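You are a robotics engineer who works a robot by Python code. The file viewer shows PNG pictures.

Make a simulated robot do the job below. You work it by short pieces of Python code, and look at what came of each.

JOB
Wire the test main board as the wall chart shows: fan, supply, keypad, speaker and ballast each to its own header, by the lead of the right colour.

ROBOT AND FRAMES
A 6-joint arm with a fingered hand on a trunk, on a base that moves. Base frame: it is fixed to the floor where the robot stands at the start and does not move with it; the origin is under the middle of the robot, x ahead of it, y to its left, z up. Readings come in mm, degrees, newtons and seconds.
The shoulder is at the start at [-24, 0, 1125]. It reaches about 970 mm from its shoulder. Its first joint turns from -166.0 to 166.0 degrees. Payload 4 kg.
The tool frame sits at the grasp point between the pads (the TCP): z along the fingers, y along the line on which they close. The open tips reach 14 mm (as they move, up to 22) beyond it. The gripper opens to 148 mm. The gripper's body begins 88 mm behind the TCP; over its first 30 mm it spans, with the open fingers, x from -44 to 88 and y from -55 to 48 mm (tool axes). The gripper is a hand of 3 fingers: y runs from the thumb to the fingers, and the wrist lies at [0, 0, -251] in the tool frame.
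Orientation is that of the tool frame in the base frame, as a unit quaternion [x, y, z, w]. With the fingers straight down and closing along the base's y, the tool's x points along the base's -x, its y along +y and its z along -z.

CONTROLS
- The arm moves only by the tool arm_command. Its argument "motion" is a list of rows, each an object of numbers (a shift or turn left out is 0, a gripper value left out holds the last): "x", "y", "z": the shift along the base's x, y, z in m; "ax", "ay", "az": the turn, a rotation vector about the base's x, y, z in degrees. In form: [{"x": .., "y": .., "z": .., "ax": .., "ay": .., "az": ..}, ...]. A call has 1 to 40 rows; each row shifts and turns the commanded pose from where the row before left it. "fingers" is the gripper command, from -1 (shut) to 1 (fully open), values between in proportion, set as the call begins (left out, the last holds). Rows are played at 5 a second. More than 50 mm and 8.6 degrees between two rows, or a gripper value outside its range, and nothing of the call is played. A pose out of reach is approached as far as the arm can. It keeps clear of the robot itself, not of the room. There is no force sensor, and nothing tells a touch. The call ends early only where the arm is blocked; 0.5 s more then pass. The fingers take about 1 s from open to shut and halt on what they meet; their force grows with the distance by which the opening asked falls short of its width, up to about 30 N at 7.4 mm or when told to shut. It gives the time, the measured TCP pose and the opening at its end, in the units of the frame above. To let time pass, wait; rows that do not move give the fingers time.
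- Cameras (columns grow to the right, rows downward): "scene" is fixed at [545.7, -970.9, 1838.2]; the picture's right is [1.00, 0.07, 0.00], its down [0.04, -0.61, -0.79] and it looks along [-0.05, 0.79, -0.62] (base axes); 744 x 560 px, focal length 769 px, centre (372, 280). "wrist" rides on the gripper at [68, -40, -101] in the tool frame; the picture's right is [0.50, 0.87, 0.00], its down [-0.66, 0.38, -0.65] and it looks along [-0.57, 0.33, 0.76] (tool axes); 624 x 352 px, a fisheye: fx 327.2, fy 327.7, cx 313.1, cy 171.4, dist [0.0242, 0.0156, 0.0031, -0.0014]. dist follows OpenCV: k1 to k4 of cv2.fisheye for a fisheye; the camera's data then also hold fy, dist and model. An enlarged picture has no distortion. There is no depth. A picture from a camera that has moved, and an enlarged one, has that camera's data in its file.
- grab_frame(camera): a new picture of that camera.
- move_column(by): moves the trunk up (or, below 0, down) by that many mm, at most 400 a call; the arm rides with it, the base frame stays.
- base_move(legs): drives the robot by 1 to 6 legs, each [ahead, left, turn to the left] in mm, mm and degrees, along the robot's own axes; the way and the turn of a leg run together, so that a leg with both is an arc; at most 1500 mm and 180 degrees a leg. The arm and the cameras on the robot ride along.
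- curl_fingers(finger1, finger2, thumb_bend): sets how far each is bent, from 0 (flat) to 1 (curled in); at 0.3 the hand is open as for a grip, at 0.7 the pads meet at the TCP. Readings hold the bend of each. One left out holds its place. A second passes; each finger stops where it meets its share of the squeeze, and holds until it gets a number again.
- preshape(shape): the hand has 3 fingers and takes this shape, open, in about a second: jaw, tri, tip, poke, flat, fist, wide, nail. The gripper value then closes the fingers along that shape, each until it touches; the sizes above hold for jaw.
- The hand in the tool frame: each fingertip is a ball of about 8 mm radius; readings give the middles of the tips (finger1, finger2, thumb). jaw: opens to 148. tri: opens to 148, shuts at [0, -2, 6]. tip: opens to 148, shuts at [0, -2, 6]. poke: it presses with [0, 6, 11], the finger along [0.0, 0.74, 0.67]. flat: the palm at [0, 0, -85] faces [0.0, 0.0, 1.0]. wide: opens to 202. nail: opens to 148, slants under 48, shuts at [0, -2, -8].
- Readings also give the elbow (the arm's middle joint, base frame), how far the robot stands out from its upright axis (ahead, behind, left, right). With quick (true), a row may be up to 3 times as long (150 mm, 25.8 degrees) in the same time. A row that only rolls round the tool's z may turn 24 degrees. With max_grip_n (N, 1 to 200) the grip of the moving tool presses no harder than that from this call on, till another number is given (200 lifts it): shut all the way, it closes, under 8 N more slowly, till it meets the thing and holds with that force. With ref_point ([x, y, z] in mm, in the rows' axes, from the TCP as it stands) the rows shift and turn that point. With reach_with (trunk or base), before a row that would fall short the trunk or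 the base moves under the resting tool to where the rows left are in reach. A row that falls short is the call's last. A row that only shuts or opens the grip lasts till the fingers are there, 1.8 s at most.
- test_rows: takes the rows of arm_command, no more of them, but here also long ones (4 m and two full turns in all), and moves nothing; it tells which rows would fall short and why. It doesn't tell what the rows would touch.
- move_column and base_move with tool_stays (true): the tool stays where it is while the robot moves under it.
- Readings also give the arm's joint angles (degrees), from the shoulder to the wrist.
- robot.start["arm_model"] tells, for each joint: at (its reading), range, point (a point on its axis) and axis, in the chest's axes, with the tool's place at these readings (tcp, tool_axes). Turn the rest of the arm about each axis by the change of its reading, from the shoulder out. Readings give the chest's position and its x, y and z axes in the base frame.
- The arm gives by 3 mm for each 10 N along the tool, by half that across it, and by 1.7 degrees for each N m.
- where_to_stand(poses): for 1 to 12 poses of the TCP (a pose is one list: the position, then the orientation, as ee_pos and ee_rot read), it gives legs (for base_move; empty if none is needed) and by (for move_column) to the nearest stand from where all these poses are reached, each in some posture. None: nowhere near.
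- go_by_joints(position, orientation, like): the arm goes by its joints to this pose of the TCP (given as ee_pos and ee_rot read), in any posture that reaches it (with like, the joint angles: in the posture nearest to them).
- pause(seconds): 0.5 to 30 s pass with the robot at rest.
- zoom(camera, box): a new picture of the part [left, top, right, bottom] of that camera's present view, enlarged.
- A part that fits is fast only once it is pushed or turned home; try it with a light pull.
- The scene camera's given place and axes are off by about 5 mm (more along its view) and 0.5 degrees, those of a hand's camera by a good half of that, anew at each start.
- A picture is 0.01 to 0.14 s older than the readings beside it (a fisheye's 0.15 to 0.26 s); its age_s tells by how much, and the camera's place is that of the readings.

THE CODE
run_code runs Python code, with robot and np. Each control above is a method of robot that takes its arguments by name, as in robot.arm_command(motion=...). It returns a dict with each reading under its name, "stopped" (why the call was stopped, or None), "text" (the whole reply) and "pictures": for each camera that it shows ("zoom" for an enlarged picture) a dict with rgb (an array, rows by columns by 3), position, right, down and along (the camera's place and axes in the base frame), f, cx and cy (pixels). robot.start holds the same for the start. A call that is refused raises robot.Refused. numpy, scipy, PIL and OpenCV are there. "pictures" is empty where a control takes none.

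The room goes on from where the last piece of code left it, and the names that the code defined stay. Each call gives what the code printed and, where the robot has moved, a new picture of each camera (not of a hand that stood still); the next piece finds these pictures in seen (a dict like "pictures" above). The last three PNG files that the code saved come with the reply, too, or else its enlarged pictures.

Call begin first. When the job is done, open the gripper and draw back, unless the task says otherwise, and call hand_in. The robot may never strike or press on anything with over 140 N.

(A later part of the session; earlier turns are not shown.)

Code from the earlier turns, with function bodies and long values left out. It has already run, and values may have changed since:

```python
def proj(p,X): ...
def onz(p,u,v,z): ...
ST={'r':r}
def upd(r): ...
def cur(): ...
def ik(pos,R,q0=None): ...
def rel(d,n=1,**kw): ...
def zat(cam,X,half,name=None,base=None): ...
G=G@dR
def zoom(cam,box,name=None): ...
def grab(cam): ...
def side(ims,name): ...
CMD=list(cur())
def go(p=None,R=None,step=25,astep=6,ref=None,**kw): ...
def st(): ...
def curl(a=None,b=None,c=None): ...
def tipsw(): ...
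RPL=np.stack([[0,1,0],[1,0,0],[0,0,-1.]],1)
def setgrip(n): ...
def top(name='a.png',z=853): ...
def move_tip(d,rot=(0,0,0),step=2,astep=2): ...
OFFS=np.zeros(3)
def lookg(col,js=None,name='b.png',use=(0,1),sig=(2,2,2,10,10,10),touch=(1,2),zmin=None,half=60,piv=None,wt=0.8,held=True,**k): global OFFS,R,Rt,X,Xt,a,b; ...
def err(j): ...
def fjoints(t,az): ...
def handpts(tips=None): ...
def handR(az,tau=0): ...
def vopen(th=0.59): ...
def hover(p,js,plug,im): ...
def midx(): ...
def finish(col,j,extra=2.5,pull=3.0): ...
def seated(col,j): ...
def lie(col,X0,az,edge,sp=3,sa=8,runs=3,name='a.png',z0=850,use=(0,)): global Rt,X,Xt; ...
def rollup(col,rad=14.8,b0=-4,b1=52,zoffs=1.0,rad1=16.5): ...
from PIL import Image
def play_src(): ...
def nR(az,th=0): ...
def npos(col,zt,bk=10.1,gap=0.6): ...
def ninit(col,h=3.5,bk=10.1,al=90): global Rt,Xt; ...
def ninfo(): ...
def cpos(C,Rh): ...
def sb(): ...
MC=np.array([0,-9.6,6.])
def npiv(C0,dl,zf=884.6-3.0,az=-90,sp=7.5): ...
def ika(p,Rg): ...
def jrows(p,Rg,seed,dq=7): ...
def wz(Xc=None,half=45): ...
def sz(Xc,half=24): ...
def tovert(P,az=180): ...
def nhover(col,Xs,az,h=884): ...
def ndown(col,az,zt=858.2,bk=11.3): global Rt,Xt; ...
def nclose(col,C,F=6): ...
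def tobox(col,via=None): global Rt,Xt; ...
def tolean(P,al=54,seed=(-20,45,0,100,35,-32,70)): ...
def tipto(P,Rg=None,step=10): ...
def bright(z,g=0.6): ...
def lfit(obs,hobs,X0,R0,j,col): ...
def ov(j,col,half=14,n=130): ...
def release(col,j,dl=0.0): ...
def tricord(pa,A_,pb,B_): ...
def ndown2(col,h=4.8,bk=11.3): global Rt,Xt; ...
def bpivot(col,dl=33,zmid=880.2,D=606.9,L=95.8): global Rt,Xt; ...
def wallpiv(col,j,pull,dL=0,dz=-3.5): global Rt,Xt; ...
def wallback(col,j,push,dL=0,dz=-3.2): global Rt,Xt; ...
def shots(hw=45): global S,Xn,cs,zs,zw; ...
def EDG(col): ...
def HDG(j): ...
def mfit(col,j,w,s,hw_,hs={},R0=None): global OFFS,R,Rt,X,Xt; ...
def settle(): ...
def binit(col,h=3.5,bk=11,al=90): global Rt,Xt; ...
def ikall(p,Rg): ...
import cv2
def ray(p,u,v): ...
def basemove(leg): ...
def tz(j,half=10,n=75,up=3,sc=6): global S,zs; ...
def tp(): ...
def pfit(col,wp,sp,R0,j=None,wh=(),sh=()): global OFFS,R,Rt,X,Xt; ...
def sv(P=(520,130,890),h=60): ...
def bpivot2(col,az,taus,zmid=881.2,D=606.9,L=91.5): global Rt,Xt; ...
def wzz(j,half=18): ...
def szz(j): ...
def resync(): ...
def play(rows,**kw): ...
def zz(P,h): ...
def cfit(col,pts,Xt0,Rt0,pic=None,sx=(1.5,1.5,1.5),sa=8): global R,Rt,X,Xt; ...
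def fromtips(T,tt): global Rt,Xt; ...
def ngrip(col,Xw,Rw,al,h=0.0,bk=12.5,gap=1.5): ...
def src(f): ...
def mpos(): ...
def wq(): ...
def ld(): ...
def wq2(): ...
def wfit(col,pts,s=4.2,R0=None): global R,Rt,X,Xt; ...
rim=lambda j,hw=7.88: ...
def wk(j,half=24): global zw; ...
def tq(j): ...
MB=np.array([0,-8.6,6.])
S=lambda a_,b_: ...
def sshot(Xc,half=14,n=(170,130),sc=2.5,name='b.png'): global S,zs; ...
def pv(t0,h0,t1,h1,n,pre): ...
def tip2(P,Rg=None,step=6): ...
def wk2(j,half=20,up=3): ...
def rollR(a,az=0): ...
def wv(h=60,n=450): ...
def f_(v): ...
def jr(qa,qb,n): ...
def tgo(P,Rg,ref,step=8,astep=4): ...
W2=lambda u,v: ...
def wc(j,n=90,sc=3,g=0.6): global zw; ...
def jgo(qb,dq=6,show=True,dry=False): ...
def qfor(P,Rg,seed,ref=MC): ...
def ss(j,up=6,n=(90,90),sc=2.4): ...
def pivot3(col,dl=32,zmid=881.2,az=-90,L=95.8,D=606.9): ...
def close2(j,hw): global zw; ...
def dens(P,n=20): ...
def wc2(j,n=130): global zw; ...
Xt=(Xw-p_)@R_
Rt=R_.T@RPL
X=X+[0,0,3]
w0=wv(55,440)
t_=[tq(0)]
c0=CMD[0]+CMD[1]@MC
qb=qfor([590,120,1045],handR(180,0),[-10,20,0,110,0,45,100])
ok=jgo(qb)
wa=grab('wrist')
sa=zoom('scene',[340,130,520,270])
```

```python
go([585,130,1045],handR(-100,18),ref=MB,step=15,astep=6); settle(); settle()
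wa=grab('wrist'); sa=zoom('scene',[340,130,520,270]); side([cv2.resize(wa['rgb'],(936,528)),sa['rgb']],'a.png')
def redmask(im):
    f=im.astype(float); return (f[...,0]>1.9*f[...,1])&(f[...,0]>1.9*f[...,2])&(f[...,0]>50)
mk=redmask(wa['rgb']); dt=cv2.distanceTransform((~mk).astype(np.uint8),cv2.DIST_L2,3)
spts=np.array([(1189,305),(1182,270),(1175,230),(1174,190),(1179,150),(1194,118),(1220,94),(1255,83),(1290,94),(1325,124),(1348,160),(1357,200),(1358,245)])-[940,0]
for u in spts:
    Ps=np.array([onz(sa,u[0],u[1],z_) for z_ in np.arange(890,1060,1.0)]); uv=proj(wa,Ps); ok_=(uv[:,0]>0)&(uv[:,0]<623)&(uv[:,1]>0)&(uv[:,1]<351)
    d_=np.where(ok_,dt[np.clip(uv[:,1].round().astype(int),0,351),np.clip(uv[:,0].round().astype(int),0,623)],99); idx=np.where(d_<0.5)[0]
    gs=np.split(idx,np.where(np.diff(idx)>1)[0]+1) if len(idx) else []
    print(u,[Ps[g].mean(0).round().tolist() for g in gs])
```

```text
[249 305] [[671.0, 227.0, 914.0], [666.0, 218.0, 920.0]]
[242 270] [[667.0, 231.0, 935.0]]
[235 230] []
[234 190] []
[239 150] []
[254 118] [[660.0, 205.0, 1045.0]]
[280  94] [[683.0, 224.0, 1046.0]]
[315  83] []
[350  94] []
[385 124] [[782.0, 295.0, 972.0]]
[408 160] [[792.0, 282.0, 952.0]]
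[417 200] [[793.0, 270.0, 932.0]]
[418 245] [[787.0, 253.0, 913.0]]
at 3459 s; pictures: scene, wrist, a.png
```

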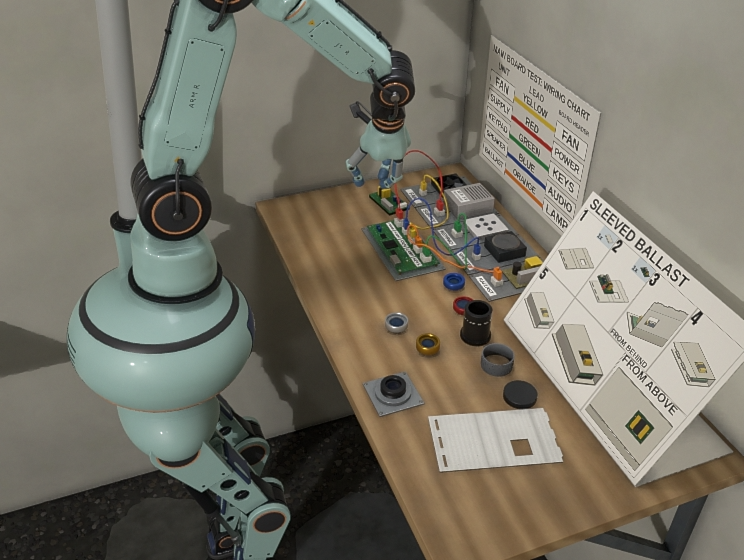

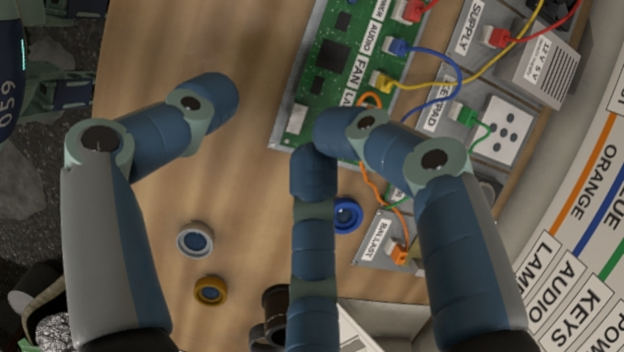

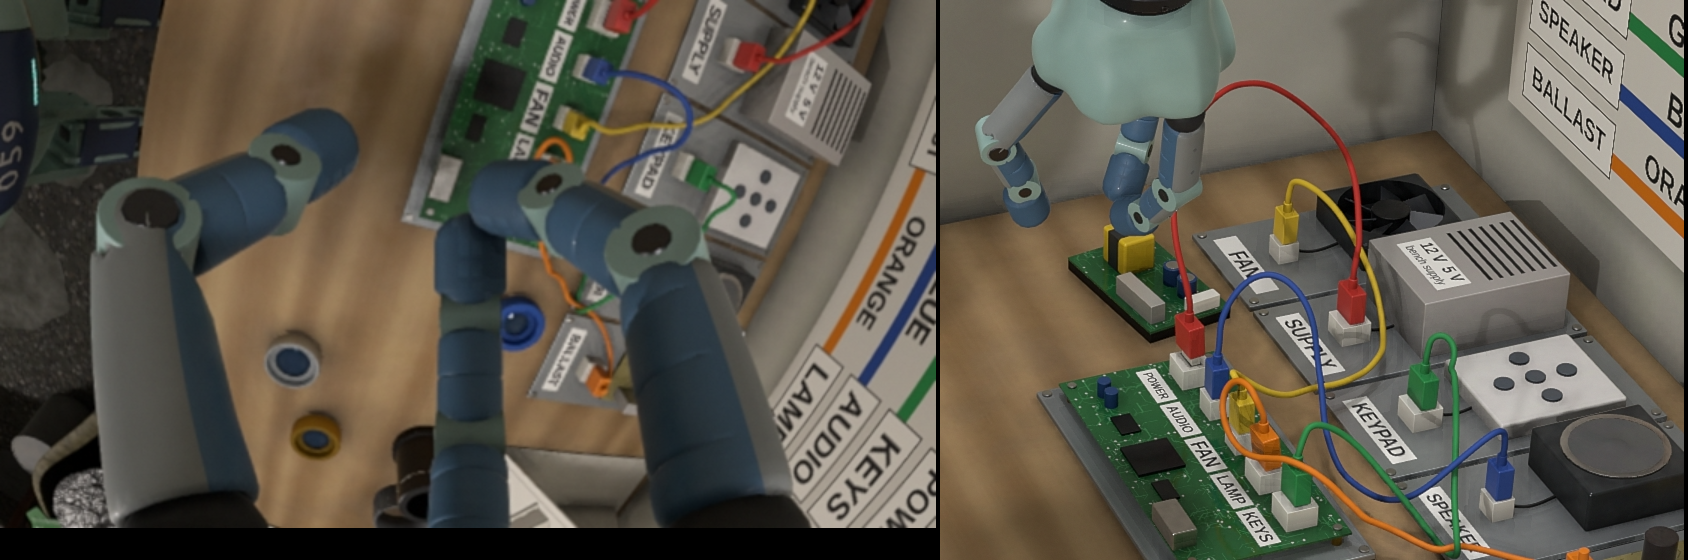

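```python
go([575,240,1085],handR(-105,18),ref=MB,step=15,astep=6); settle(); settle()
wa=grab('wrist')
mk=redmask(wa['rgb']); dt=cv2.distanceTransform((~mk).astype(np.uint8),cv2.DIST_L2,3)
for u in spts:
    Ps=np.array([onz(sa,u[0],u[1],z_) for z_ in np.arange(890,1060,1.0)]); uv=proj(wa,Ps); ok_=(uv[:,0]>0)&(uv[:,0]<623)&(uv[:,1]>0)&(uv[:,1]<351)
    d_=np.where(ok_,dt[np.clip(uv[:,1].round().astype(int),0,351),np.clip(uv[:,0].round().astype(int),0,623)],99); idx=np.where(d_<0.5)[0]
    gs=np.split(idx,np.where(np.diff(idx)>1)[0]+1) if len(idx) else []
    print(u,[Ps[g].mean(0).round().tolist() for g in gs])
```

```text
[249 305] []
[242 270] [[669.0, 234.0, 933.0], [637.0, 162.0, 982.0]]
[235 230] [[667.0, 242.0, 954.0]]
[234 190] [[671.0, 254.0, 973.0]]
[239 150] [[679.0, 267.0, 990.0]]
[254 118] [[691.0, 276.0, 1002.0], [685.0, 261.0, 1012.0]]
[280  94] [[711.0, 285.0, 1009.0], [701.0, 263.0, 1022.0]]
[315  83] [[738.0, 299.0, 1004.0], [729.0, 279.0, 1016.0]]
[350  94] [[761.0, 301.0, 992.0]]
[385 124] [[786.0, 303.0, 966.0]]
[408 160] [[804.0, 307.0, 937.0], [794.0, 286.0, 950.0]]
[417 200] [[810.0, 303.0, 911.0], [793.0, 271.0, 932.0]]
[418 245] [[804.0, 287.0, 890.0], [787.0, 254.0, 912.0]]
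at 3462 s; pictures: scene, wrist
```

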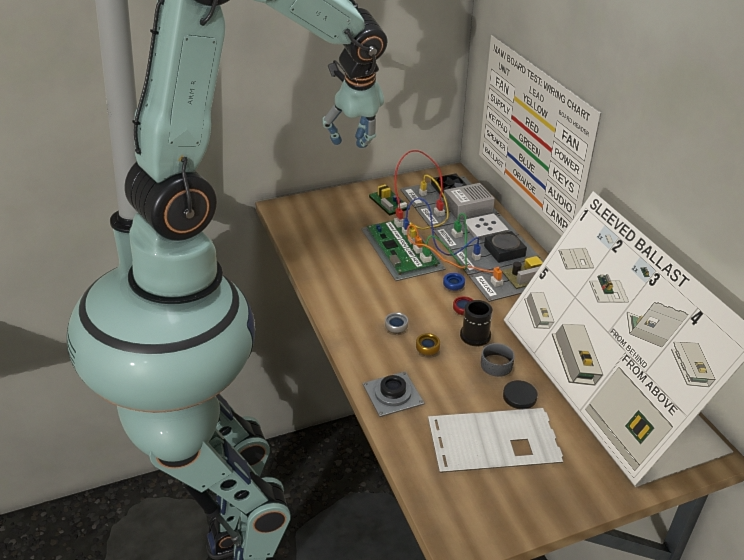

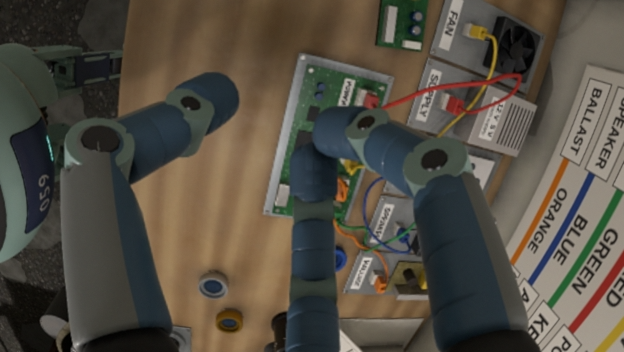

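```python
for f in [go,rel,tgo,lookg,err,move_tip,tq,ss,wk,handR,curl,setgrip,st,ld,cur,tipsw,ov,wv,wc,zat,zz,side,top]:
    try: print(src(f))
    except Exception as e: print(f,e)
st()
```

```text
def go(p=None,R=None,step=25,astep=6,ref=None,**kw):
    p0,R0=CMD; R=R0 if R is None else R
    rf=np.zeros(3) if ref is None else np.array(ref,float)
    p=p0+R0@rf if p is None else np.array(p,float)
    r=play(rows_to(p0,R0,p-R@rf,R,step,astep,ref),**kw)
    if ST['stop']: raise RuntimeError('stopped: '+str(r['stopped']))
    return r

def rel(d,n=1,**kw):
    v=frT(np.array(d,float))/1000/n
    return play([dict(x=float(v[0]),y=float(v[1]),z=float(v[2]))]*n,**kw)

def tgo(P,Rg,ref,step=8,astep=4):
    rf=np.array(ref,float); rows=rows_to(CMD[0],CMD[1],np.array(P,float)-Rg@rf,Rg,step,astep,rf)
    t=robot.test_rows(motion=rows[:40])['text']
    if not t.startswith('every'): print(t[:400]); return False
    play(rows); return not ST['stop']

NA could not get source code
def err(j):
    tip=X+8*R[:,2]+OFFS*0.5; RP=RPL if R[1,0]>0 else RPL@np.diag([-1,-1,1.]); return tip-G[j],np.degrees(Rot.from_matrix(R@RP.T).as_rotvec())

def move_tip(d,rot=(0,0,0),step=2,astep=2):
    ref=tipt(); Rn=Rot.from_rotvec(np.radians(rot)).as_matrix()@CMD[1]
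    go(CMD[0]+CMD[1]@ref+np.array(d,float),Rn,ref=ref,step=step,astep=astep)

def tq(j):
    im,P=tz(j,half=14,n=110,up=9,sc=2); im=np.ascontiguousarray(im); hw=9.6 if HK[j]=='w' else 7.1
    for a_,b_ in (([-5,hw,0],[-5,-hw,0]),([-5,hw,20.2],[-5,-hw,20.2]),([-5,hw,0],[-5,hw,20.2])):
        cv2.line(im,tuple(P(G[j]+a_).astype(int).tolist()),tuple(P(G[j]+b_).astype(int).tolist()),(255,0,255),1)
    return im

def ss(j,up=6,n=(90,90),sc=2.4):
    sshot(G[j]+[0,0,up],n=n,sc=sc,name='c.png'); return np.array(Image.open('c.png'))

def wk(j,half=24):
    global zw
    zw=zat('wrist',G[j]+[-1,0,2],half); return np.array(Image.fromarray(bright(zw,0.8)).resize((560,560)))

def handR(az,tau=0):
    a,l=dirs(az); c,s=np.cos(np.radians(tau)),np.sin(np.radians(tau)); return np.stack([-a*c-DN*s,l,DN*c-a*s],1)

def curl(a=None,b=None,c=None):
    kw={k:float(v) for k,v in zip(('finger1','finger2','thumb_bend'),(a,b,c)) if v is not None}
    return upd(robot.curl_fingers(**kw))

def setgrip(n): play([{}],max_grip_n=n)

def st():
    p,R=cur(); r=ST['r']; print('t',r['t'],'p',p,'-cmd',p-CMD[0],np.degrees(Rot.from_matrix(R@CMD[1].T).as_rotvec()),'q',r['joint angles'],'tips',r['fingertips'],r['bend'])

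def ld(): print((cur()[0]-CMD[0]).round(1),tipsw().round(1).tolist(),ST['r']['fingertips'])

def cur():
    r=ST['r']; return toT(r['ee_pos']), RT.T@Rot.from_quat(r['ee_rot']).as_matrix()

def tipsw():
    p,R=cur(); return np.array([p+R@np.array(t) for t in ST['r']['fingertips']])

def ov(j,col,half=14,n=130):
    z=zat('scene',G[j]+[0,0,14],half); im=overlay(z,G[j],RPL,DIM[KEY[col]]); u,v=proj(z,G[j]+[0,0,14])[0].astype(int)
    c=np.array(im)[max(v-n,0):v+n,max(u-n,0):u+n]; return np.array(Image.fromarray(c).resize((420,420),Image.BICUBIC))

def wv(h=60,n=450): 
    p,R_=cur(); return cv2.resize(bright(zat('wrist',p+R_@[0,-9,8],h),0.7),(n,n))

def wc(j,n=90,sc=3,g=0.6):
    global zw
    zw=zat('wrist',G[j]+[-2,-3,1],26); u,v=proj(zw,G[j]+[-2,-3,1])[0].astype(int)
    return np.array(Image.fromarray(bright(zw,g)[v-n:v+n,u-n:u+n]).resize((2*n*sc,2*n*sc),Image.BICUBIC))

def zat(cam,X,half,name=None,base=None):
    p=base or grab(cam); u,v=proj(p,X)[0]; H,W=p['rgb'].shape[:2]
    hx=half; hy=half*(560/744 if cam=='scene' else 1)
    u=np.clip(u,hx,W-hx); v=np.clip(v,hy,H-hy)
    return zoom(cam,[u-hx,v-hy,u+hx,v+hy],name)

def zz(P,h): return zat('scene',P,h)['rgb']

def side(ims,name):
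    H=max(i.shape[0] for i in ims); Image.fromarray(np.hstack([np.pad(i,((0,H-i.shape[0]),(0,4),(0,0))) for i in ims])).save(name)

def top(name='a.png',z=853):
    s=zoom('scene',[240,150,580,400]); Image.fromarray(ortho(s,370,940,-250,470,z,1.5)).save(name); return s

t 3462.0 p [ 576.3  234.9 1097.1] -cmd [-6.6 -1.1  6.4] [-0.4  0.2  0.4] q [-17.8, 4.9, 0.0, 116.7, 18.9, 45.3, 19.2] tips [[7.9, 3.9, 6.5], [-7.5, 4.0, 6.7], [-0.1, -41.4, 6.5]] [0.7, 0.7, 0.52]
at 3462 s; pictures: none, as the robot has not moved
```

```python
import inspect
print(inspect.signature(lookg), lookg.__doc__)
a=zz(G[0]+[30,0,60],70); b=ov(0,'red'); c=tq(0)
side([a,b],'a.png'); Image.fromarray(c).save('b.png')
w=grab('wrist'); Image.fromarray(w['rgb']).save('c.png')
print(Xt,Rt, OFFS, MB)
```

```text
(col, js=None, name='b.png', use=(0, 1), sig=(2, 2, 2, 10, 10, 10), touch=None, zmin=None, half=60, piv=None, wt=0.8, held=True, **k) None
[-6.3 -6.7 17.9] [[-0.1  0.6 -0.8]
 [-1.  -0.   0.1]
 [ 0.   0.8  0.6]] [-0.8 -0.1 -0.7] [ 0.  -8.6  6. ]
at 3462 s; pictures: a.png, b.png, c.png
```

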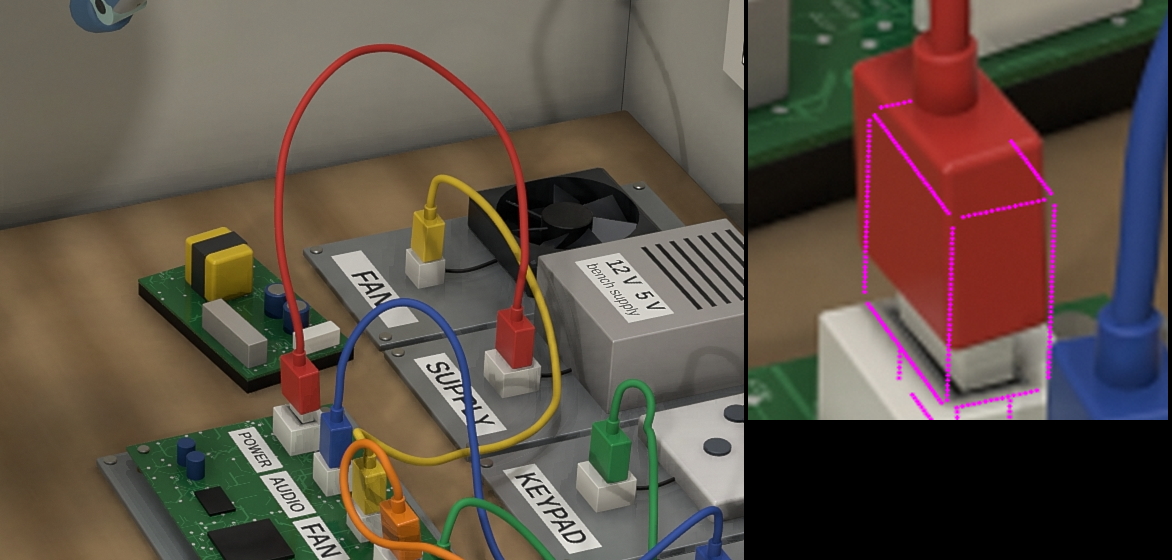

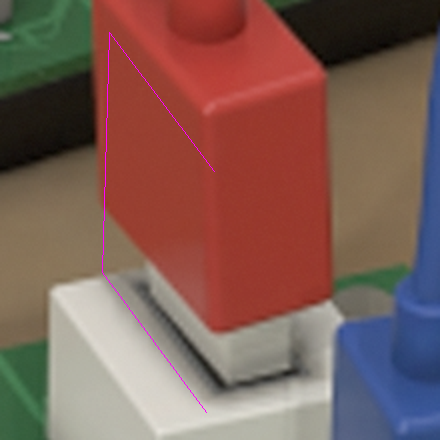

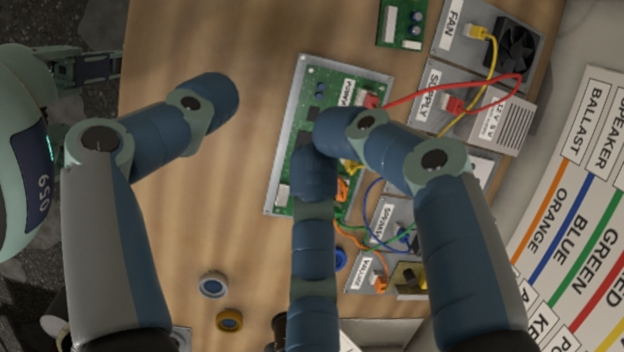

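```python
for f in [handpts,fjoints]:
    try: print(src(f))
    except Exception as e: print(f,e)
for nm,c,r in handpts([[7.9,3.9,6.5],[-7.5,4,6.7],[0,-41,6.5]]): print(nm,np.round(c),r,end='; ')
```

```text
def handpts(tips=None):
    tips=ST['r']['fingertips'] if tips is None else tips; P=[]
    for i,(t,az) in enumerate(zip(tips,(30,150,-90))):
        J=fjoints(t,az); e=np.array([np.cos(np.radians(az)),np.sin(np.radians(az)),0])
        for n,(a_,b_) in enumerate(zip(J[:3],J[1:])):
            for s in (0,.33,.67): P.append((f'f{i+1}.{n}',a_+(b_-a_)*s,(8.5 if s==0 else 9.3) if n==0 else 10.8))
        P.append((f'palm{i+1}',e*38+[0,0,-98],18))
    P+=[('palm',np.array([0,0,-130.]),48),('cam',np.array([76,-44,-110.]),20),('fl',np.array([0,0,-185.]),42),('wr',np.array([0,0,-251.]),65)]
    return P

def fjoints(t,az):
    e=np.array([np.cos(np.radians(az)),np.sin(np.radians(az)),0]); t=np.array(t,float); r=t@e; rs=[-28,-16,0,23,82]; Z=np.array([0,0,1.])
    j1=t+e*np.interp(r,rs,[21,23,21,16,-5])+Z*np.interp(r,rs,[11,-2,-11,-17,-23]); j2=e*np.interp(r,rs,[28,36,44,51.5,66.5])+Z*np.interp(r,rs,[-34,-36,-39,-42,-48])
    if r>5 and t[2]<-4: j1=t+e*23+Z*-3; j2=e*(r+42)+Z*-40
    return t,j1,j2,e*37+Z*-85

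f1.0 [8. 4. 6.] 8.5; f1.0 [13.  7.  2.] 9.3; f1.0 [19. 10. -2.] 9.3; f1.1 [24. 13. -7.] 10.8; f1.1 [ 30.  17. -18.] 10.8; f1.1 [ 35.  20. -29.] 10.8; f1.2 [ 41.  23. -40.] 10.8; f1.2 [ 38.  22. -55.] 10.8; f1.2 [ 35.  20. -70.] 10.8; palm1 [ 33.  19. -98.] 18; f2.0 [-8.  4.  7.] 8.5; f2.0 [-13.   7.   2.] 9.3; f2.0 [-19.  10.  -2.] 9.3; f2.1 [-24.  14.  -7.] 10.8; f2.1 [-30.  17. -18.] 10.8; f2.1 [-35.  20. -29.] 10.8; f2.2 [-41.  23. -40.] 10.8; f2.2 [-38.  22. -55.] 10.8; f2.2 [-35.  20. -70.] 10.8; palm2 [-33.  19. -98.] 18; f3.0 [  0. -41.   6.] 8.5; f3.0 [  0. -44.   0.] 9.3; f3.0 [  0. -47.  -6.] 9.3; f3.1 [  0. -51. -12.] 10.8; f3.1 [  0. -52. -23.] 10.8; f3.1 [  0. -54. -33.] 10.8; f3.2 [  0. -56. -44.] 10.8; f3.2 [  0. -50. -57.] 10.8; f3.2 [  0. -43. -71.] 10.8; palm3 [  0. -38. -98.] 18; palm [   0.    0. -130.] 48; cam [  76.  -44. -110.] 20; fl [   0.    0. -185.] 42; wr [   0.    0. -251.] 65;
at 3462 s; pictures: none, as the robot has not moved
```

```python
redc=np.array([(671,227,914),(669,234,933),(667,242,954),(671,254,973),(679,267,990),(691,276,1002),(711,285,1009),(738,299,1004),(761,301,992),(784,298,970),(793,283,951),(793,271,932),(787,254,912)],float)
bluec=np.array([(672,191,900),(672,195,906),(674,199,924),(679,202,937),(688,202,945),(699,197,951),(709,188,951),(722,181,926),(727,182,898)],float)
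def densify(c,n=6): return np.vstack([np.linspace(a,b,n,endpoint=False) for a,b in zip(c[:-1],c[1:])])
def cclear(P,Rg,tips,cord):
    p=np.array(P,float)-Rg@np.array(MB); C=densify(cord); out={}
    for nm,c,r in handpts(tips):
        d=np.linalg.norm(C-(p+Rg@c),axis=1).min()-r-1.7
        out[nm]=min(out.get(nm,1e9),d)
    Ct=(C-p)@Rg; rr=np.hypot(Ct[:,0],Ct[:,1]); dd=np.hypot(np.maximum(rr-46,0),np.maximum(Ct[:,2]+85,0)); out['disc']=dd.min()-1.7
    return [(k,round(float(v),1)) for k,v in sorted(out.items(),key=lambda t:t[1])[:4]]
tp_=[[7.9,3.9,6.5],[-7.5,4,6.7],[0,-41,6.5]]
Cg=G[0]+[0,0,20]
for az,tau in [(88,0),(88,-8),(88,-12),(88,-16),(-90,15)]:
    Rg=handR(az,tau)
    for dz in (0,20,50,90):
        s=-3.5 if az>0 else 3.5
        print(az,tau,dz,cclear(Cg+[s,0,dz],Rg,tp_,redc),cclear(Cg+[s,0,dz],Rg,tp_,bluec)[:2])
print([ (j['at'],j['range']) for j in robot.start['arm_model']['joints']] if 'joints' in robot.start['arm_model'] else robot.start['arm_model'])
```

```text
88 0 0 [('disc', -1.7), ('palm', 11.8), ('f1.0', 13.5), ('f2.0', 13.7)] [('f1.1', 14.8), ('f1.0', 15.4)]
88 0 20 [('f2.0', 5.0), ('f1.0', 6.4), ('disc', 10.5), ('f2.1', 15.1)] [('f1.0', 15.2), ('f1.1', 16.3)]
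88 0 50 [('f2.0', 1.5), ('f2.1', 8.9), ('f1.0', 11.6), ('f3.0', 25.3)] [('f3.0', 17.3), ('f1.0', 20.2)]
88 0 90 [('f2.0', 17.1), ('f2.1', 21.4), ('f1.0', 28.5), ('f3.0', 33.1)] [('f3.0', 36.0), ('f1.0', 45.2)]
88 -8 0 [('disc', 8.1), ('f2.0', 12.9), ('f1.0', 14.3), ('f2.2', 17.6)] [('f3.2', 12.0), ('f1.1', 14.3)]
88 -8 20 [('f2.0', 4.8), ('f1.0', 6.2), ('f2.1', 13.0), ('f2.2', 20.4)] [('f1.0', 15.0), ('f1.1', 15.6)]
88 -8 50 [('f2.0', 1.5), ('f2.1', 8.7), ('f1.0', 11.2), ('f3.0', 25.3)] [('f3.0', 17.4), ('f3.1', 19.7)]
88 -8 90 [('f2.0', 17.6), ('f2.1', 23.8), ('f1.0', 27.8), ('f3.0', 33.1)] [('f3.0', 36.1), ('f1.0', 44.4)]
88 -12 0 [('f2.0', 12.5), ('disc', 14.4), ('f1.0', 14.6), ('f2.2', 17.3)] [('f3.2', 8.2), ('f1.1', 14.2)]
88 -12 20 [('f2.0', 4.7), ('f1.0', 6.1), ('f2.1', 12.1), ('f2.2', 20.3)] [('f3.1', 13.6), ('f1.0', 14.9)]
88 -12 50 [('f2.0', 1.5), ('f2.1', 8.8), ('f1.0', 11.0), ('f3.0', 25.3)] [('f3.0', 17.0), ('f3.1', 18.6)]
88 -12 90 [('f2.0', 17.9), ('f2.1', 25.1), ('f1.0', 27.4), ('f3.0', 33.1)] [('f3.0', 36.1), ('f1.0', 44.1)]
88 -16 0 [('f2.0', 12.1), ('f1.0', 15.0), ('f2.1', 16.7), ('f2.2', 17.1)] [('f3.2', 4.7), ('f1.1', 14.2)]
88 -16 20 [('f2.0', 4.6), ('f1.0', 6.0), ('f2.1', 11.2), ('f2.2', 20.0)] [('f3.1', 11.4), ('f3.2', 14.1)]
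88 -16 50 [('f2.0', 1.6), ('f2.1', 9.0), ('f1.0', 10.7), ('f3.0', 25.2)] [('f3.0', 16.6), ('f3.1', 17.5)]
88 -16 90 [('f2.0', 18.3), ('f2.1', 26.4), ('f1.0', 27.0), ('f3.0', 33.0)] [('f3.0', 36.1), ('f1.0', 43.7)]
-90 15 0 [('f1.0', 14.3), ('f2.0', 16.9), ('disc', 18.1), ('f1.1', 21.0)] [('f2.2', -0.2), ('f2.1', 4.6)]
-90 15 20 [('f2.0', 8.8), ('f1.0', 9.0), ('f3.0', 16.7), ('f1.1', 19.4)] [('f2.1', -4.2), ('f2.2', -0.6)]
-90 15 50 [('f1.0', 11.3), ('f1.2', 14.2), ('f1.1', 15.8), ('f2.0', 16.3)] [('f2.1', -8.1), ('f2.0', -2.8)]
-90 15 90 [('f1.1', 16.5), ('f1.0', 18.9), ('f2.0', 29.5), ('f3.0', 29.7)] [('f2.0', 29.8), ('f2.1', 29.9)]
{'at': [5.41, -8.79, 0.0, 109.67, 0.75, 71.56, -95.6], 'range': [[-164.0, 164.0], [-84.0, 118.0], [0.0, 0.0], [2.0, 147.0], [-164.0, 164.0], [-115.0, 115.0], [-172.0, 172.0]], 'point': [[30.0, 0.0, -167.5], [30.0, 0.0, 0.0], [12.9, 1.6, 111.0], [10.4, 1.9, 375.8], [125.7, -9.1, 392.3], [355.5, -30.8, 347.9], [364.7, -30.8, 278.6]], 'axis': [[0.0, 0.0, -1.0], [0.0942, 0.9956, 0.0], [0.0, 0.0, 0.0], [0.0942, 0.9956, 0.0], [0.9777, -0.0925, -0.1887], [0.0967, 0.9952, 0.0129], [0.1323, 0.0, -0.9912]], 'slides': [False, False, False, False, False, False, False], 'tcp': [388.6, -30.8, 99.5], 'tool_axes': [[-0.9912, 0.0, -0.1323], [0.0, 1.0, 0.0], [0.1323, 0.0, -0.9912]]}
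at 3462 s; pictures: none, as the robot has not moved
```

```python
q0=np.array(ST['r']['joint angles'])
for az,tau in [(88,-12),(88,-10),(90,-10),(86,-10)]:
  for P in [Cg,Cg+[-12,0,60],Cg+[-30,0,130],np.array([600,227,1060.])]:
    for s in (-160,160):
        sd=q0.copy(); sd[6]=s
        Rg=handR(az,tau)
        q,ok=ik(P-Rg@np.array(MB),Rg,sd)
        print(az,tau,P.round(),s,ok,np.round(q,1))
```

```text
88 -12 [673. 227. 897.] -160 False [ -15.2   36.     0.   103.2   18.5   33.3 -178.8]
88 -12 [673. 227. 897.] 160 False [-15.2  36.    0.  103.2  18.5  33.3 181.2]
88 -12 [661. 227. 957.] -160 False [ -15.7   28.2    0.   105.1   16.    38.8 -175.3]
88 -12 [661. 227. 957.] 160 False [-15.7  28.2   0.  105.1  16.   38.8 184.7]
88 -12 [ 643.  227. 1027.] -160 True [ -16.5   19.5    0.   106.    13.7   46.1 -171.4]
88 -12 [ 643.  227. 1027.] 160 False [-16.5  19.5   0.  106.   13.7  46.1 188.6]
88 -12 [ 600.  227. 1060.] -160 True [ -18.2   11.5    0.   112.3   13.    47.5 -169. ]
88 -12 [ 600.  227. 1060.] 160 False [-18.2  11.5   0.  112.3  13.   47.5 191. ]
88 -10 [673. 227. 897.] -160 False [ -16.1   36.1    0.   102.7   14.5   33.7 -174.5]
88 -10 [673. 227. 897.] 160 False [-16.1  36.1   0.  102.7  14.5  33.7 185.5]
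88 -10 [661. 227. 957.] -160 True [ -16.7   28.4    0.   104.5   12.5   39.3 -171.5]
88 -10 [661. 227. 957.] 160 False [-16.7  28.4   0.  104.5  12.5  39.3 188.5]
88 -10 [ 643.  227. 1027.] -160 True [ -17.5   19.7    0.   105.4   10.7   46.8 -168.3]
88 -10 [ 643.  227. 1027.] 160 False [-17.5  19.7   0.  105.4  10.7  46.8 191.7]
88 -10 [ 600.  227. 1060.] -160 True [ -19.3   11.8    0.   111.6   10.1   48.2 -165.9]
88 -10 [ 600.  227. 1060.] 160 False [-19.3  11.8   0.  111.6  10.1  48.2 194.1]
90 -10 [673. 227. 897.] -160 False [ -16.    36.2    0.   102.3   14.5   34.2 -176.5]
90 -10 [673. 227. 897.] 160 False [-16.   36.2   0.  102.3  14.5  34.2 183.5]
90 -10 [661. 227. 957.] -160 False [ -16.6   28.5    0.   104.2   12.6   39.8 -173.6]
90 -10 [661. 227. 957.] 160 False [-16.6  28.5   0.  104.2  12.6  39.8 186.4]
90 -10 [ 643.  227. 1027.] -160 True [ -17.4   19.9    0.   105.1   10.8   47.2 -170.4]
90 -10 [ 643.  227. 1027.] 160 False [-17.4  19.9   0.  105.1  10.8  47.2 189.6]
90 -10 [ 600.  227. 1060.] -160 True [ -19.2   12.     0.   111.3   10.2   48.6 -168. ]
90 -10 [ 600.  227. 1060.] 160 False [-19.2  12.    0.  111.3  10.2  48.6 192. ]
86 -10 [673. 227. 897.] -160 False [ -16.2   35.9    0.   103.    14.4   33.1 -172.4]
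86 -10 [673. 227. 897.] 160 False [-16.2  35.9   0.  103.   14.4  33.1 187.6]
86 -10 [661. 227. 957.] -160 True [ -16.8   28.2    0.   104.8   12.4   38.8 -169.4]
86 -10 [661. 227. 957.] 160 False [-16.8  28.2   0.  104.8  12.4  38.8 190.6]
86 -10 [ 643.  227. 1027.] -160 True [ -17.6   19.5    0.   105.7   10.6   46.3 -166.2]
86 -10 [ 643.  227. 1027.] 160 False [-17.6  19.5   0.  105.7  10.6  46.3 193.8]
86 -10 [ 600.  227. 1060.] -160 True [ -19.4   11.6    0.   111.8    9.9   47.7 -163.8]
86 -10 [ 600.  227. 1060.] 160 False [-19.4  11.6   0.  111.8   9.9  47.7 196.2]
at 3462 s; pictures: none, as the robot has not moved
```

```python
def mc(P,Rg,tips): 
    return cclear(P,Rg,tips,redc)[0][1],cclear(P,Rg,tips,bluec)[0][1]
for tau in (6,10,14):
    Rg=handR(-90,tau); print('tau',tau)
    for dz in (0,10,20,35,50,65,80):
        best=[]
        for dD in ((3.5,) if dz==0 else (3.5,8,12,16)):
            for dL in ((0,) if dz==0 else (0,5,10,15,20,25)):
                a,b=mc(Cg+[dD,dL,dz],Rg,tp_); best.append((min(a-5,b),dD,dL,a,b))
        print(dz,max(best), 'straight',mc(Cg+[3.5,0,dz],Rg,tp_))
```

```text
tau 6
0 (-6.4, 3.5, 0, 3.0, -6.4) straight (3.0, -6.4)
10 (-3.2, 16, 5, 5.5, -3.2) straight (8.8, -6.5)
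20 (0.9000000000000004, 12, 15, 5.9, 1.8) straight (9.0, -9.0)
35 (1.2, 12, 10, 6.9, 1.2) straight (9.4, -10.6)
50 (1.6, 12, 5, 6.8, 1.6) straight (8.0, -4.5)
65 (5.6, 12, 0, 10.6, 10.1) straight (7.9, 9.4)
80 (10.4, 16, 0, 15.4, 22.7) straight (11.6, 23.0)
tau 10
0 (-3.6, 3.5, 0, 9.8, -3.6) straight (9.8, -3.6)
10 (-1.2000000000000002, 16, 15, 3.8, -0.8) straight (10.0, -4.3)
20 (2.8, 16, 20, 7.8, 4.4) straight (8.9, -6.1)
35 (1.2000000000000002, 12, 15, 6.2, 3.8) straight (9.4, -11.5)
50 (0.40000000000000036, 12, 10, 5.4, 4.4) straight (10.4, -6.2)
65 (7.8, 8, 0, 13.1, 7.8) straight (11.6, 7.5)
80 (12.600000000000001, 16, 0, 17.6, 21.8) straight (13.4, 22.1)
tau 14
0 (-0.7, 3.5, 0, 14.4, -0.7) straight (14.4, -0.7)
10 (0.8, 16, 20, 6.4, 0.8) straight (9.8, -2.2)
20 (2.8, 16, 25, 7.8, 5.5) straight (8.8, -4.7)
35 (1.7999999999999998, 16, 20, 6.8, 6.8) straight (9.5, -9.3)
50 (1.5999999999999996, 8, 10, 6.6, 2.1) straight (11.3, -7.8)
65 (6.9, 12, 0, 12.1, 6.9) straight (13.1, 5.6)
80 (13.899999999999999, 12, 0, 18.9, 20.6) straight (14.4, 20.4)
at 3462 s; pictures: none, as the robot has not moved
```

```python
curl(0.70,0.70,0.50)
Rg=handR(-90,14)
O3=cur()[0]-CMD[0]
print(tgo(np.array([620,227,1030.])-O3,Rg,MB,step=15))
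O3=cur()[0]-CMD[0]; print(O3)
print(tgo(Cg+[10,0,82]-O3,Rg,MB,step=10))
O3=cur()[0]-CMD[0]; print(O3); st(); ld()
a=zz(G[0]+[20,0,60],70); side([a,tq(0)],'a.png')
Image.fromarray(bright(grab('wrist'),0.8)).resize((1248,704)).save('b.png')
```

```text
True
[-6.7 -0.4  8.4]
True
[-7.6 -1.4  7.3]
t 3466.7 p [690.3 224.7 984.1] -cmd [-7.6 -1.4  7.3] [-0.3  0.4  0.4] q [-13.6, 30.9, 0.0, 95.8, 16.9, 46.3, 1.0] tips [[7.9, 3.9, 6.5], [-7.5, 4.0, 6.7], [0.0, -45.1, 6.0]] [0.7, 0.7, 0.5]
[-7.6 -1.4  7.3] [[694.1, 234.0, 979.6], [694.2, 219.1, 975.8], [645.1, 225.9, 978.6]] [[7.9, 3.9, 6.5], [-7.5, 4.0, 6.7], [0.0, -45.1, 6.0]]
at 3467 s; pictures: scene, wrist, a.png, b.png
```

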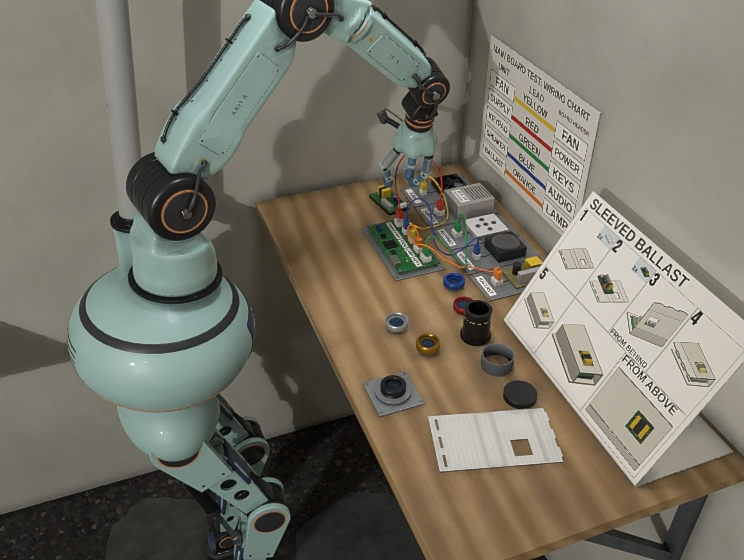

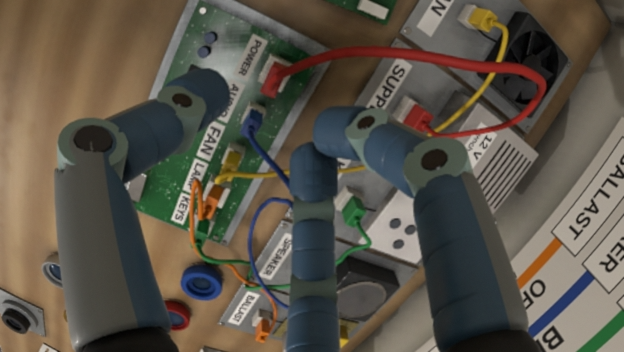

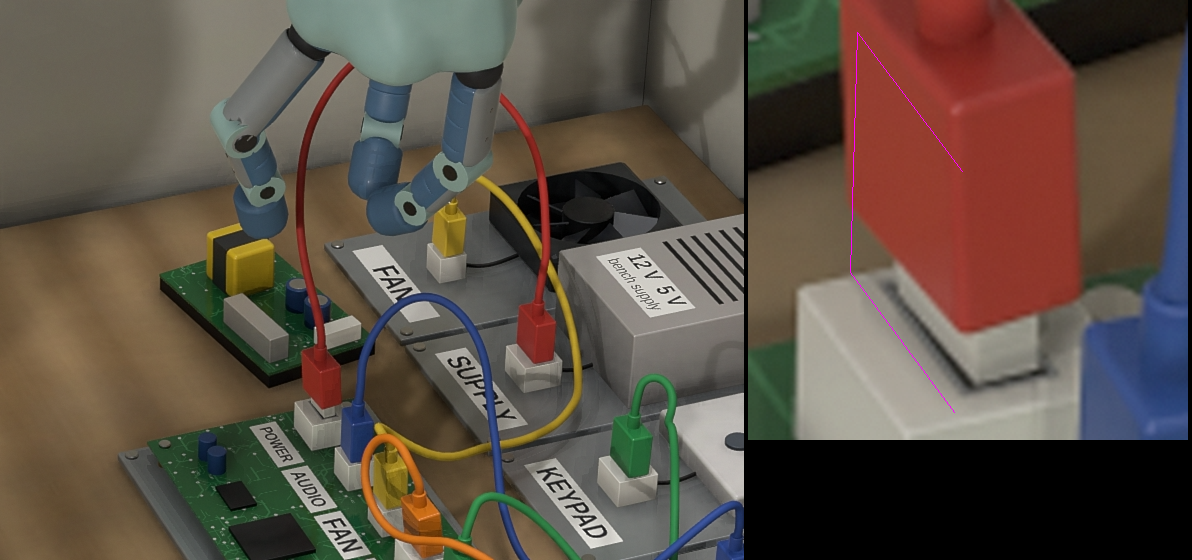

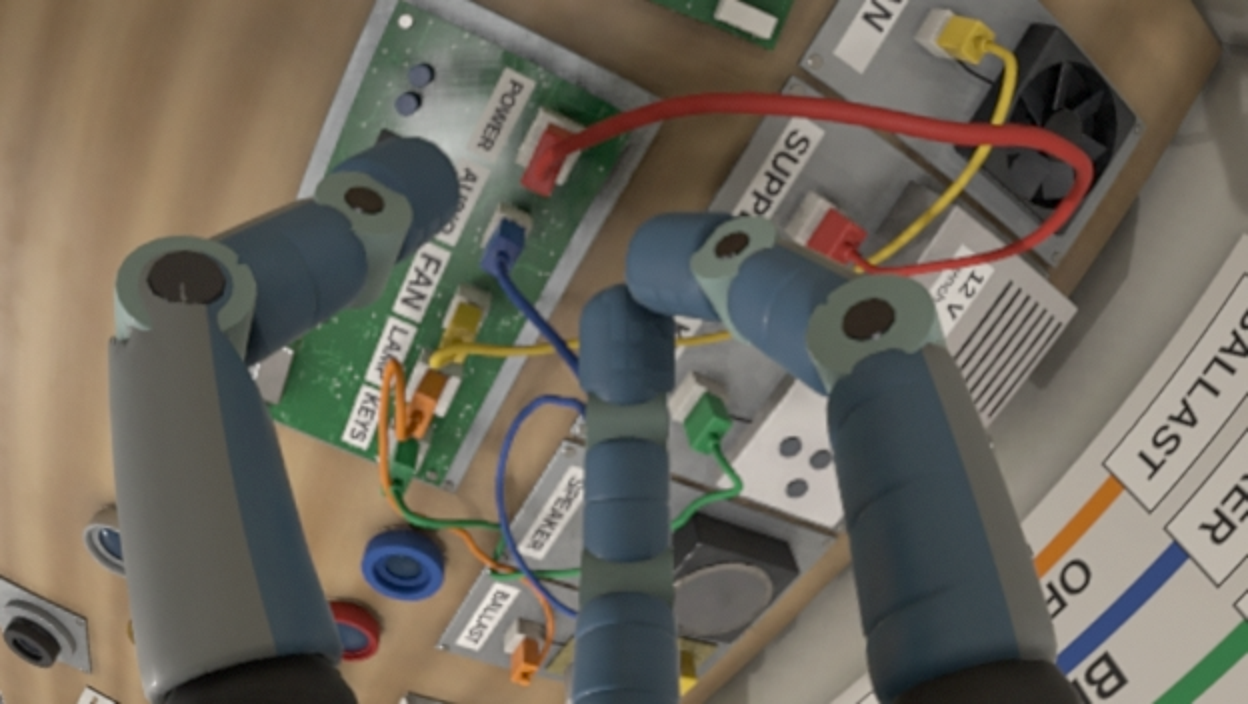

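```python
def cov(name='b.png'):
    w=grab('wrist'); im=cv2.resize(bright(w,0.8),(1248,704)); 
    for c_,col in ((redc,(255,255,0)),(bluec,(0,255,255))):
        for u,v in proj(w,c_): cv2.circle(im,(int(u*2+1),int(v*2+1)),3,col,-1)
    z=zat('scene',G[0]+[20,0,55],60); i2=np.ascontiguousarray(z['rgb'].copy())
    for c_,col in ((redc,(255,255,0)),(bluec,(0,255,255))):
        for u,v in proj(z,c_): cv2.circle(i2,(int(u),int(v)),2,col,-1)
    side([i2,im[:560,350:1150]],name)
print(tgo(Cg+[11,3,65]-O3,Rg,MB,step=6))
cov(); ld()
```

```text
True
[-6.1  0.2  7.4] [[697.6, 239.5, 963.8], [697.7, 224.6, 960.0], [648.6, 231.5, 962.7]] [[7.9, 3.9, 6.5], [-7.5, 4.0, 6.7], [0.0, -45.1, 6.0]]
at 3468 s; pictures: scene, wrist, b.png
```

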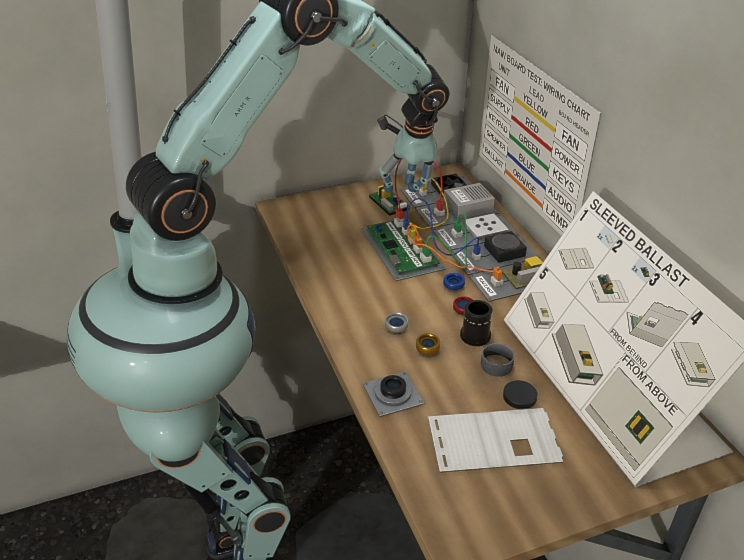

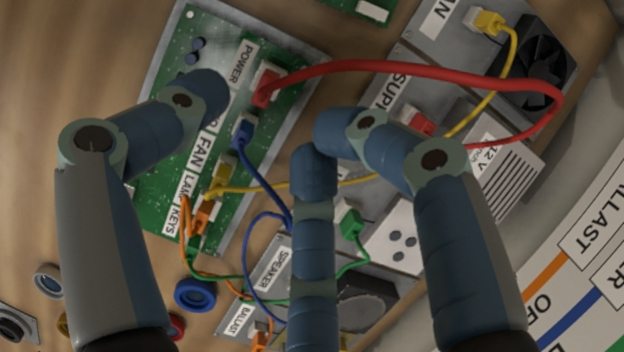

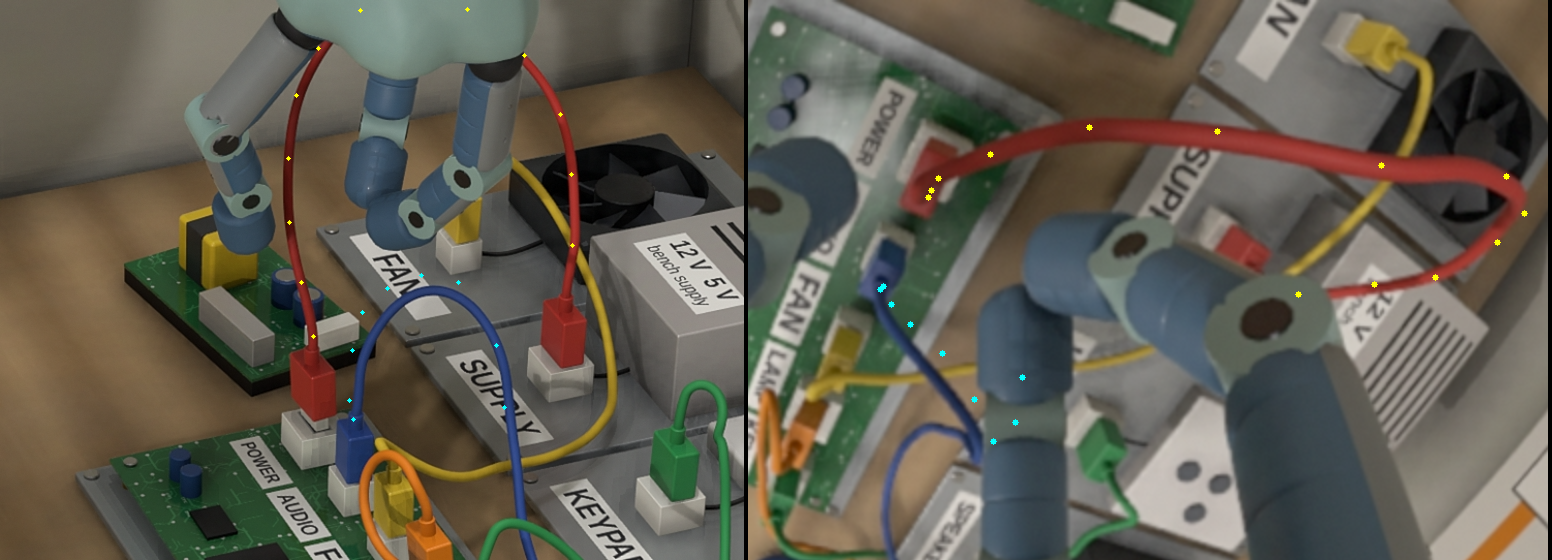

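```python
O3=np.array([-6.6,-0.3,7.4])
print(tgo(Cg+[9,4,50]-O3,Rg,MB,step=6),tgo(Cg+[10,8,35]-O3,Rg,MB,step=6),tgo(Cg+[10,8,20]-O3,Rg,MB,step=6))
cov(); ld()
```

```text
True True True
[-6.4 -1.2  7. ] [[695.2, 242.1, 918.3], [695.4, 227.2, 914.5], [646.2, 234.0, 917.2]] [[7.9, 3.9, 6.5], [-7.5, 4.0, 6.7], [0.0, -45.1, 6.0]]
at 3471 s; pictures: scene, wrist, b.png
```

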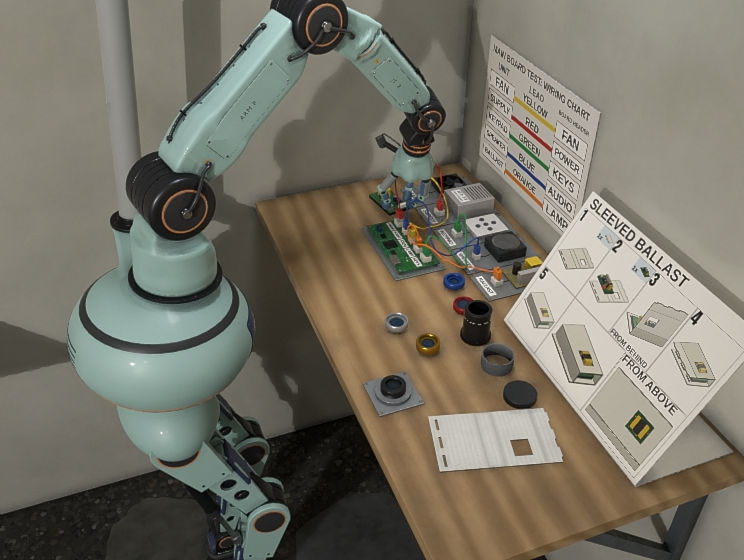

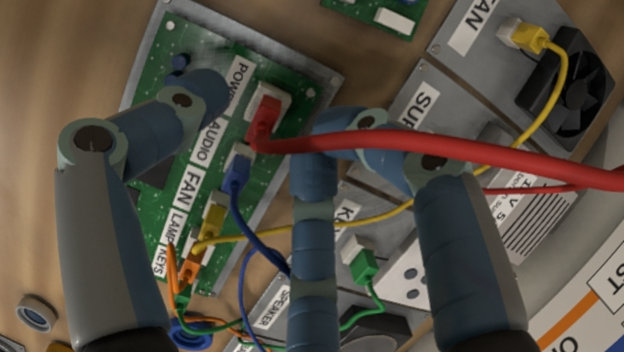

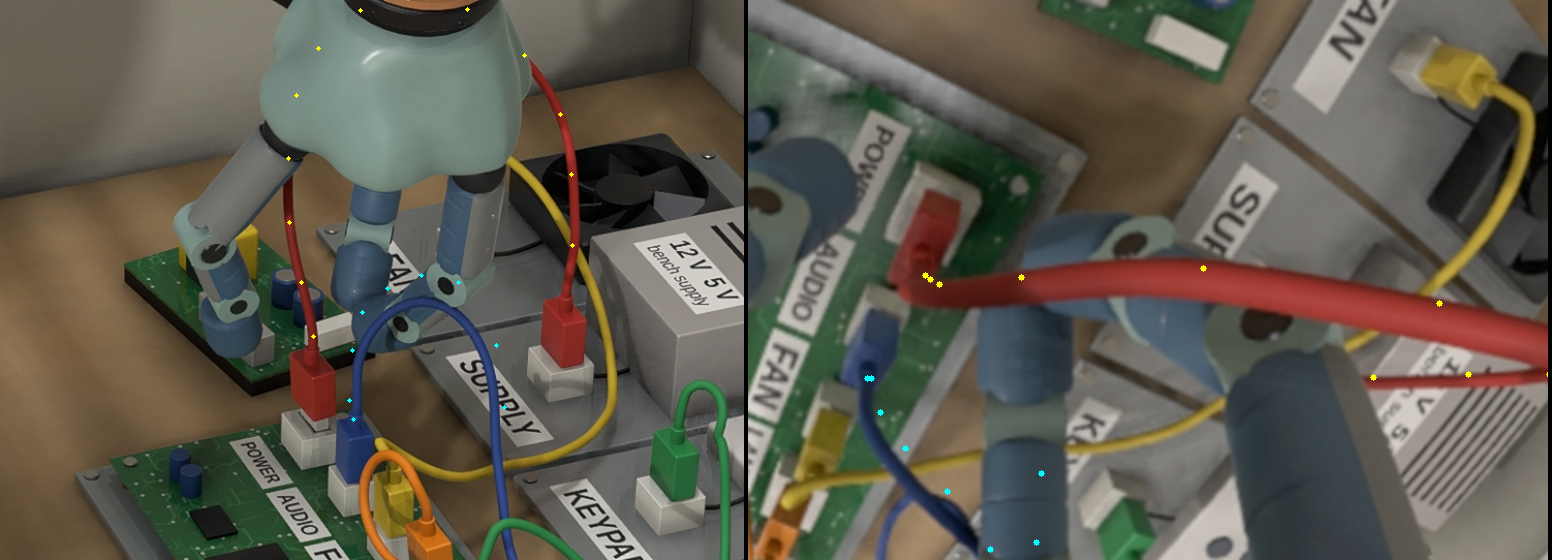

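```python
print(tgo(Cg+[8,3,8]-O3,Rg,MB,step=6))
p,R_=cur(); Xw=G[0]+[0,0,5.5]; Xt=R_.T@(Xw-p); Rt=R_.T@RPL
lookg('red',sig=(1,1,1,3,3,3),runs=3,held=False)
print(X,err(0)); ld()
```

```text
True
gfit [(362.7, 0.0, 0.0), (362.5, 0.1, 0.1), (362.0, 0.0, 0.1)] (568.9, 553.8, array([ 90.9, 106. ]))
plug [670.7 226.  884.3] nose [0.077, 0.003, -0.997] wid [-0.063, 0.998, -0.002] offs [0.8 0.  0.5]
alpha -4.9 nx -13.5 tips in plug [[10.1, 24.8, -20.6], [-4.7, 23.8, -16.8], [5.2, -24.5, -23.3]]
[670.7 226.  884.3] (array([-0.9, -1.2, -0.8]), array([ 0.1, -4.4,  3.6]))
[-6.6 -1.5  6.7] [[693.1, 236.8, 906.0], [693.2, 221.9, 902.2], [644.1, 228.7, 904.9]] [[7.9, 3.9, 6.5], [-7.5, 4.0, 6.7], [0.0, -45.1, 6.0]]
at 3472 s; pictures: scene, wrist, b.png
```

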